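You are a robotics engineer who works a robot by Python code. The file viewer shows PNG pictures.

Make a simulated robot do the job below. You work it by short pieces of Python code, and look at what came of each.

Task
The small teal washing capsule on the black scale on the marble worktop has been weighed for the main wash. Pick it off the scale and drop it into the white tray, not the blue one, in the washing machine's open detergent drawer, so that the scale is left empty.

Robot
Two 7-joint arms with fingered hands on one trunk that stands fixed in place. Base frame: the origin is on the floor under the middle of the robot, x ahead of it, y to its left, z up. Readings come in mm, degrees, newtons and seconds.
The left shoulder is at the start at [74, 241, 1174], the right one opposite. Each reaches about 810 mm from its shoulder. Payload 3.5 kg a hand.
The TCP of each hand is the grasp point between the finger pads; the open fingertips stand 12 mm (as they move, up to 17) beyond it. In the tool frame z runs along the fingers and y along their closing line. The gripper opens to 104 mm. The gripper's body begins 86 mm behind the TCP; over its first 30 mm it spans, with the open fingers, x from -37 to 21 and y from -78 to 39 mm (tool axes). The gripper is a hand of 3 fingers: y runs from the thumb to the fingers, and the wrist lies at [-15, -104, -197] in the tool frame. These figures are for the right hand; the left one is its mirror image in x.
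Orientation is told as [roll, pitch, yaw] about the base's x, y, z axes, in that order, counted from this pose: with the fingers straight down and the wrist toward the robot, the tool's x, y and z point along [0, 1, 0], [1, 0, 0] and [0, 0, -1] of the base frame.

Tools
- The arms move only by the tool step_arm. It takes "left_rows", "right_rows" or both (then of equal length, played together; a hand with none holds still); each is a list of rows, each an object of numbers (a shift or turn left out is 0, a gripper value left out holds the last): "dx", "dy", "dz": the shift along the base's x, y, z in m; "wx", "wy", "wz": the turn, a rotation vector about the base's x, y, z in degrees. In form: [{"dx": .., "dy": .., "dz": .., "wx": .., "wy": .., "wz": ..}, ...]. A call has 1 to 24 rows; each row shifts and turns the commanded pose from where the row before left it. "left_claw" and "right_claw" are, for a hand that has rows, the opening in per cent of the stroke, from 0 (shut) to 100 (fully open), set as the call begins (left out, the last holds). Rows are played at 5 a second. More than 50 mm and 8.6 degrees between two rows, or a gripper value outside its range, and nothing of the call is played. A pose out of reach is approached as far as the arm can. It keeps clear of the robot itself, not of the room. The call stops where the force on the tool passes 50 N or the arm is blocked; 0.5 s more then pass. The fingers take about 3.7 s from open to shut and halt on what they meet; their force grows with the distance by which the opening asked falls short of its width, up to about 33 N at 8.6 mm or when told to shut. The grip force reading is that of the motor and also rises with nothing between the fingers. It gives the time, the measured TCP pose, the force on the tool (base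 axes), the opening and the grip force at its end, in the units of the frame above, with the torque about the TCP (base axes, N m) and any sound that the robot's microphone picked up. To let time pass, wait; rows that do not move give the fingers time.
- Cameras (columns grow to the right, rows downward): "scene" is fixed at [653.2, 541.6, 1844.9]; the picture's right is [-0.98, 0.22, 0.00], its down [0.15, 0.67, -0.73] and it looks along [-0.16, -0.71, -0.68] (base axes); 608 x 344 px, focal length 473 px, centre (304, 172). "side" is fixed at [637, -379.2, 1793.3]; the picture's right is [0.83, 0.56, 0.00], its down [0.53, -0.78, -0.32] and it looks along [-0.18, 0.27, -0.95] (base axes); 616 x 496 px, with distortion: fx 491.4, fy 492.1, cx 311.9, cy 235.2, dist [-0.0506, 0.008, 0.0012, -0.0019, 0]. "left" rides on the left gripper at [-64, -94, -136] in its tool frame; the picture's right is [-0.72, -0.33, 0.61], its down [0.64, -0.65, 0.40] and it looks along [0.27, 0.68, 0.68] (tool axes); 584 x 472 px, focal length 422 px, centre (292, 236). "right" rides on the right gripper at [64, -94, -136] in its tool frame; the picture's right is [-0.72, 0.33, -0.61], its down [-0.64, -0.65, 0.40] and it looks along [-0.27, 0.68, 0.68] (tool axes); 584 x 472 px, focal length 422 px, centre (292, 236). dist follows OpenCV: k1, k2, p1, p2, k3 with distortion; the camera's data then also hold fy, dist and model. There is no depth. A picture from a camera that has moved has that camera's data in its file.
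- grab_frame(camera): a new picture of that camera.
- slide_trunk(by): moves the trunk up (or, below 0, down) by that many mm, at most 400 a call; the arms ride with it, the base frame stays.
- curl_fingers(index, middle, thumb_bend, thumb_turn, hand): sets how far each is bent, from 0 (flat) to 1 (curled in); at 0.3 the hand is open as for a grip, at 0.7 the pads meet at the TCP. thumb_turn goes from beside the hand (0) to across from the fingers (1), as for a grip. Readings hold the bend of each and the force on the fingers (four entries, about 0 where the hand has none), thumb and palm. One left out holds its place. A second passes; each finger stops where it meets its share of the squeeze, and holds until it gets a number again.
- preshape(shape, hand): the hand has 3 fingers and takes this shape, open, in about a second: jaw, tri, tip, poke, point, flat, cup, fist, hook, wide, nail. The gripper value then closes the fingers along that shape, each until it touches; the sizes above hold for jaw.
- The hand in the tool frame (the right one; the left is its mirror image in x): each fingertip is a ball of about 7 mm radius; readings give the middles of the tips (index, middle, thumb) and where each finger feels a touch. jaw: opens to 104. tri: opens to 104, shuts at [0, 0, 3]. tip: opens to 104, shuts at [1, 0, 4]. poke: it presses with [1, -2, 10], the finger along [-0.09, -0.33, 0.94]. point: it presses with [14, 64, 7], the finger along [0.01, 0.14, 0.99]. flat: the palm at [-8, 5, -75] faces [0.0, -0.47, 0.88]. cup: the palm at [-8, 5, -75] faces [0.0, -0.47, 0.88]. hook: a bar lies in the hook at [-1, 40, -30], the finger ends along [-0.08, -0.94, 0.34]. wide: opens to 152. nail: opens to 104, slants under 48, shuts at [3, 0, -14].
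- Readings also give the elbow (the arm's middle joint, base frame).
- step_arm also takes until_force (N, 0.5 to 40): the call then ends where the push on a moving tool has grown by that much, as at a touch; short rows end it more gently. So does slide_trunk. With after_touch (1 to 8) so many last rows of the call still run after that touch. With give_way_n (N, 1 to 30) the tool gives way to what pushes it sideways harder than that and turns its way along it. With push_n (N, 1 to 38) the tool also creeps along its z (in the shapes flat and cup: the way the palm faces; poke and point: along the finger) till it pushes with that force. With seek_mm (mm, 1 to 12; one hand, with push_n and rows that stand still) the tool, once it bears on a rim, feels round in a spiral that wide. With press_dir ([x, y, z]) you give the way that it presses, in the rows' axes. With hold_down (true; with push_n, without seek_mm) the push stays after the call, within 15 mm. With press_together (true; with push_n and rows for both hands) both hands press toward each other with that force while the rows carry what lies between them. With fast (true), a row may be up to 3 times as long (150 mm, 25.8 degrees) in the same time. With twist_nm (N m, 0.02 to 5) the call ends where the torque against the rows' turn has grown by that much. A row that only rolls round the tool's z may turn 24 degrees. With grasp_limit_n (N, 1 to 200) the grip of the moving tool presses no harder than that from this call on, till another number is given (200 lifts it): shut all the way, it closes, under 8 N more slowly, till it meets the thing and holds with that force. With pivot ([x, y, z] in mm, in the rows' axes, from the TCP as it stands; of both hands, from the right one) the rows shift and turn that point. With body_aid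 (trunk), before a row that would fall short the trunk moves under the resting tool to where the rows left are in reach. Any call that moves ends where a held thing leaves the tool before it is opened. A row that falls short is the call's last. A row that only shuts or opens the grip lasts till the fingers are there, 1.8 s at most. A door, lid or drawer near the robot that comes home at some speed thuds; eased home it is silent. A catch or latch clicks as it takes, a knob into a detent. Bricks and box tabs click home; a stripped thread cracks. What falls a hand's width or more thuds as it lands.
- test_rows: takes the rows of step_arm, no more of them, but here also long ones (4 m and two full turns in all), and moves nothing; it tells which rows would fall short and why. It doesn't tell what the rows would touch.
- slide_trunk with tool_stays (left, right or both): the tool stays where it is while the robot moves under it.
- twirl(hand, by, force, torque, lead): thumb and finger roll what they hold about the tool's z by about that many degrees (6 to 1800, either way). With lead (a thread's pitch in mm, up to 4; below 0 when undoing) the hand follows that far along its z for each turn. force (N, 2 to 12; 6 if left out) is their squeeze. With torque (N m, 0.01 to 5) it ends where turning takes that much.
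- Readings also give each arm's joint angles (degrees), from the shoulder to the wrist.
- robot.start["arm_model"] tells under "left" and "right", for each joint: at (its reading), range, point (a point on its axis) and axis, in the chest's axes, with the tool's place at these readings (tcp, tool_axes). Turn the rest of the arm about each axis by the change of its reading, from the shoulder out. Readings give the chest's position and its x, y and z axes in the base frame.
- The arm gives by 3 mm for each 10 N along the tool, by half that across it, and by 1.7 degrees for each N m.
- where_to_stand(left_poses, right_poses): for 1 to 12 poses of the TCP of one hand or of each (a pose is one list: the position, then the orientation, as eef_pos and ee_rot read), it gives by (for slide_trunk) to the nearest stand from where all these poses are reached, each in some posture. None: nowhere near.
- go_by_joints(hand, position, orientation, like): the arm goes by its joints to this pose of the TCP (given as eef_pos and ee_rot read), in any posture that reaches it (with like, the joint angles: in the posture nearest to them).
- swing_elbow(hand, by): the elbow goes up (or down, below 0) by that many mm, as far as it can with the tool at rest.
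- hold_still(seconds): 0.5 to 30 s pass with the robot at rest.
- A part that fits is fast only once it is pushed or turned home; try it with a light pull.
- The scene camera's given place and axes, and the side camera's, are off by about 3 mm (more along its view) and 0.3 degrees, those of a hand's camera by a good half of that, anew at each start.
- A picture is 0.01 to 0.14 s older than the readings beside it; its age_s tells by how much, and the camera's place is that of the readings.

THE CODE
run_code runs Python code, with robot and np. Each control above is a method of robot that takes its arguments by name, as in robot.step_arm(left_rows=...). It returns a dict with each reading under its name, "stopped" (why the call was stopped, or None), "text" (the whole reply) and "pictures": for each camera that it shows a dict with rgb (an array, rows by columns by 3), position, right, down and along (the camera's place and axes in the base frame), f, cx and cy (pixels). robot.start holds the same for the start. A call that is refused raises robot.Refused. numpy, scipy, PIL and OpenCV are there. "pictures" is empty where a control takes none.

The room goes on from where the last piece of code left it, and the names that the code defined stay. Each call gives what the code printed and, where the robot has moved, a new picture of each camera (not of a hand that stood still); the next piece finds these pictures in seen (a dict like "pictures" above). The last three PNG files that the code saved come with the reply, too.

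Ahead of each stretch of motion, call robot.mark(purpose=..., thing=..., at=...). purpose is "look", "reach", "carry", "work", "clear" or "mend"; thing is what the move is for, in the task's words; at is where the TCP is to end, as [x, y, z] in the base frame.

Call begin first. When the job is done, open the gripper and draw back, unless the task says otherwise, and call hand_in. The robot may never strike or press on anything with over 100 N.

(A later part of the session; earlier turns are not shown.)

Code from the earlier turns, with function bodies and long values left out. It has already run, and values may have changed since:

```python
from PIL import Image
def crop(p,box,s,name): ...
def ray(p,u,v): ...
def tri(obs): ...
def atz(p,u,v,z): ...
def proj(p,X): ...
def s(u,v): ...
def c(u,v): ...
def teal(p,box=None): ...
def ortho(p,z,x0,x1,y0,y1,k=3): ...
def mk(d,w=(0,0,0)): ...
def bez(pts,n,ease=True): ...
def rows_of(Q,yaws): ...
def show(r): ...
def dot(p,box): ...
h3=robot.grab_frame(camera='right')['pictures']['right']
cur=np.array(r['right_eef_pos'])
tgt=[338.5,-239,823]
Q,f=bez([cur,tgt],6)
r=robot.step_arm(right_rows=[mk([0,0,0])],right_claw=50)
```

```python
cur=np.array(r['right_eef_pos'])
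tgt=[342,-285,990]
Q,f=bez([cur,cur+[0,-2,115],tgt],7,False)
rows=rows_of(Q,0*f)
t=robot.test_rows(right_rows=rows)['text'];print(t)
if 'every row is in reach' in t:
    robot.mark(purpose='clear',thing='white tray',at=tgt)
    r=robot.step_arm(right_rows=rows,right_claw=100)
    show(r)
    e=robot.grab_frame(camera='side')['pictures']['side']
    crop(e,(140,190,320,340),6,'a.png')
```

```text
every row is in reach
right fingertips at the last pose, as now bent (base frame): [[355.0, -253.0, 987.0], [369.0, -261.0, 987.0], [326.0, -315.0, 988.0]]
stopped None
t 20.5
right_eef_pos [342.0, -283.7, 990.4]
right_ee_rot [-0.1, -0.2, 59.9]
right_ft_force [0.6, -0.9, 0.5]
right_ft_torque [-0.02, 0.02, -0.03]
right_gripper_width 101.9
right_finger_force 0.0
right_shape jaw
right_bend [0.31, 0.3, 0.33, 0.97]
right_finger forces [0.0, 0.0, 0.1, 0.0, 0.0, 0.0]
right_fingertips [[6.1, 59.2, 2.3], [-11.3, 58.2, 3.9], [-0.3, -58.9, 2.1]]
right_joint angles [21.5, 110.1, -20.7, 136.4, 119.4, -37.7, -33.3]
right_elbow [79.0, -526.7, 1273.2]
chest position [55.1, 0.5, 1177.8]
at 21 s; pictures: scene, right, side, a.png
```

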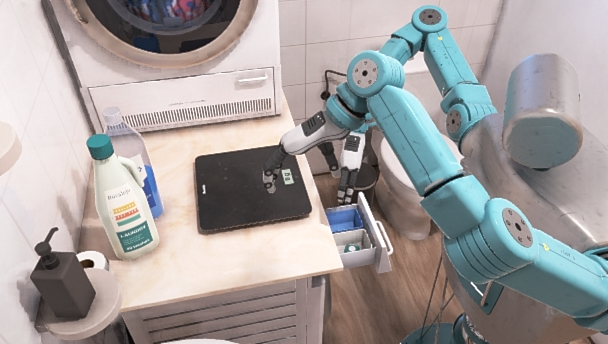

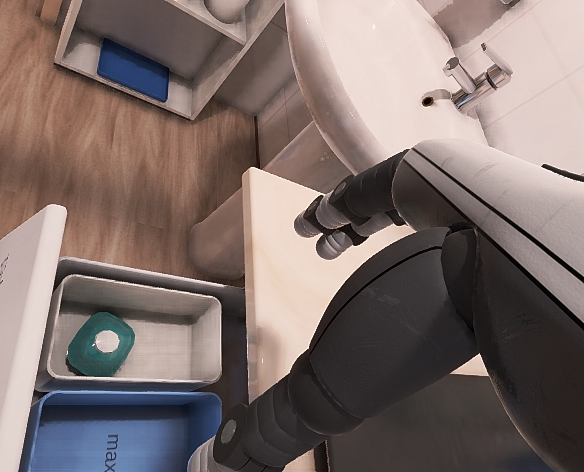

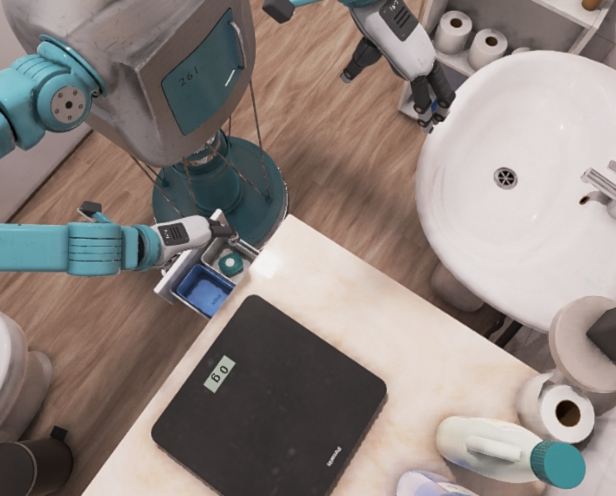

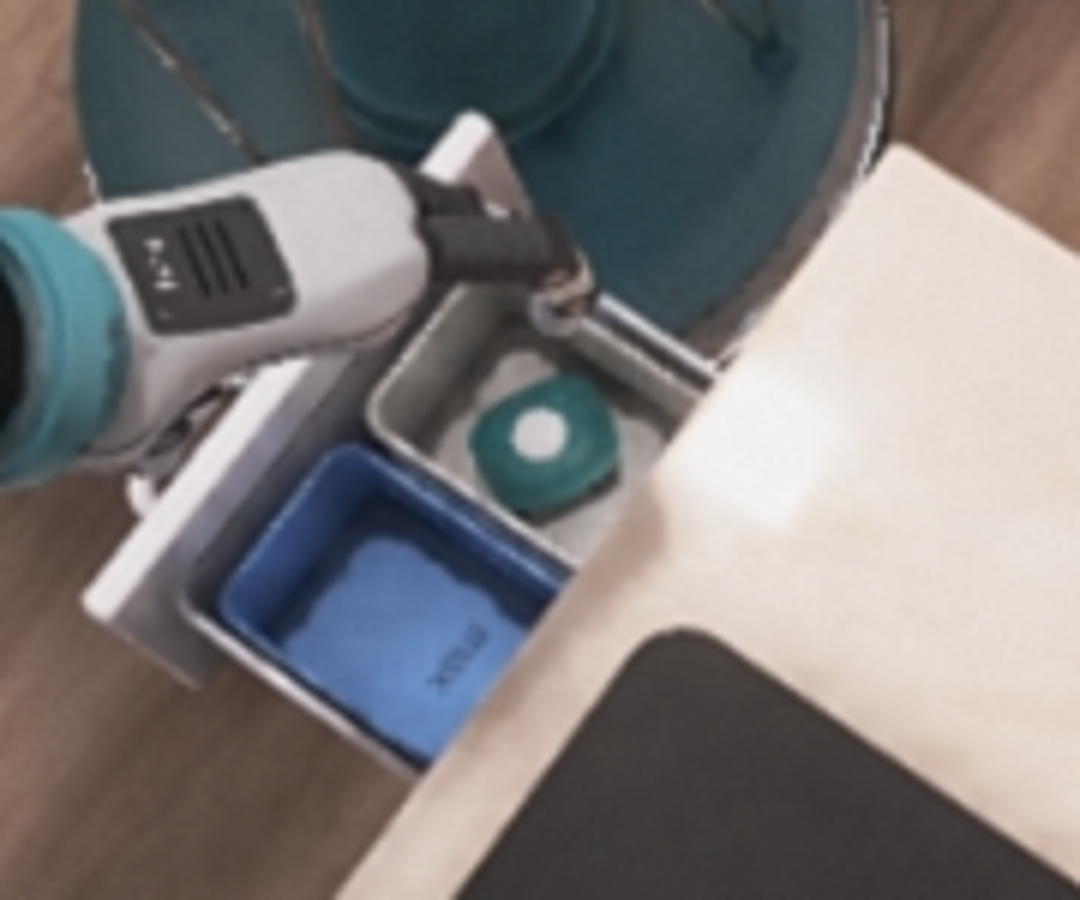

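Request:
hand_in()

```text
Handed in.
```

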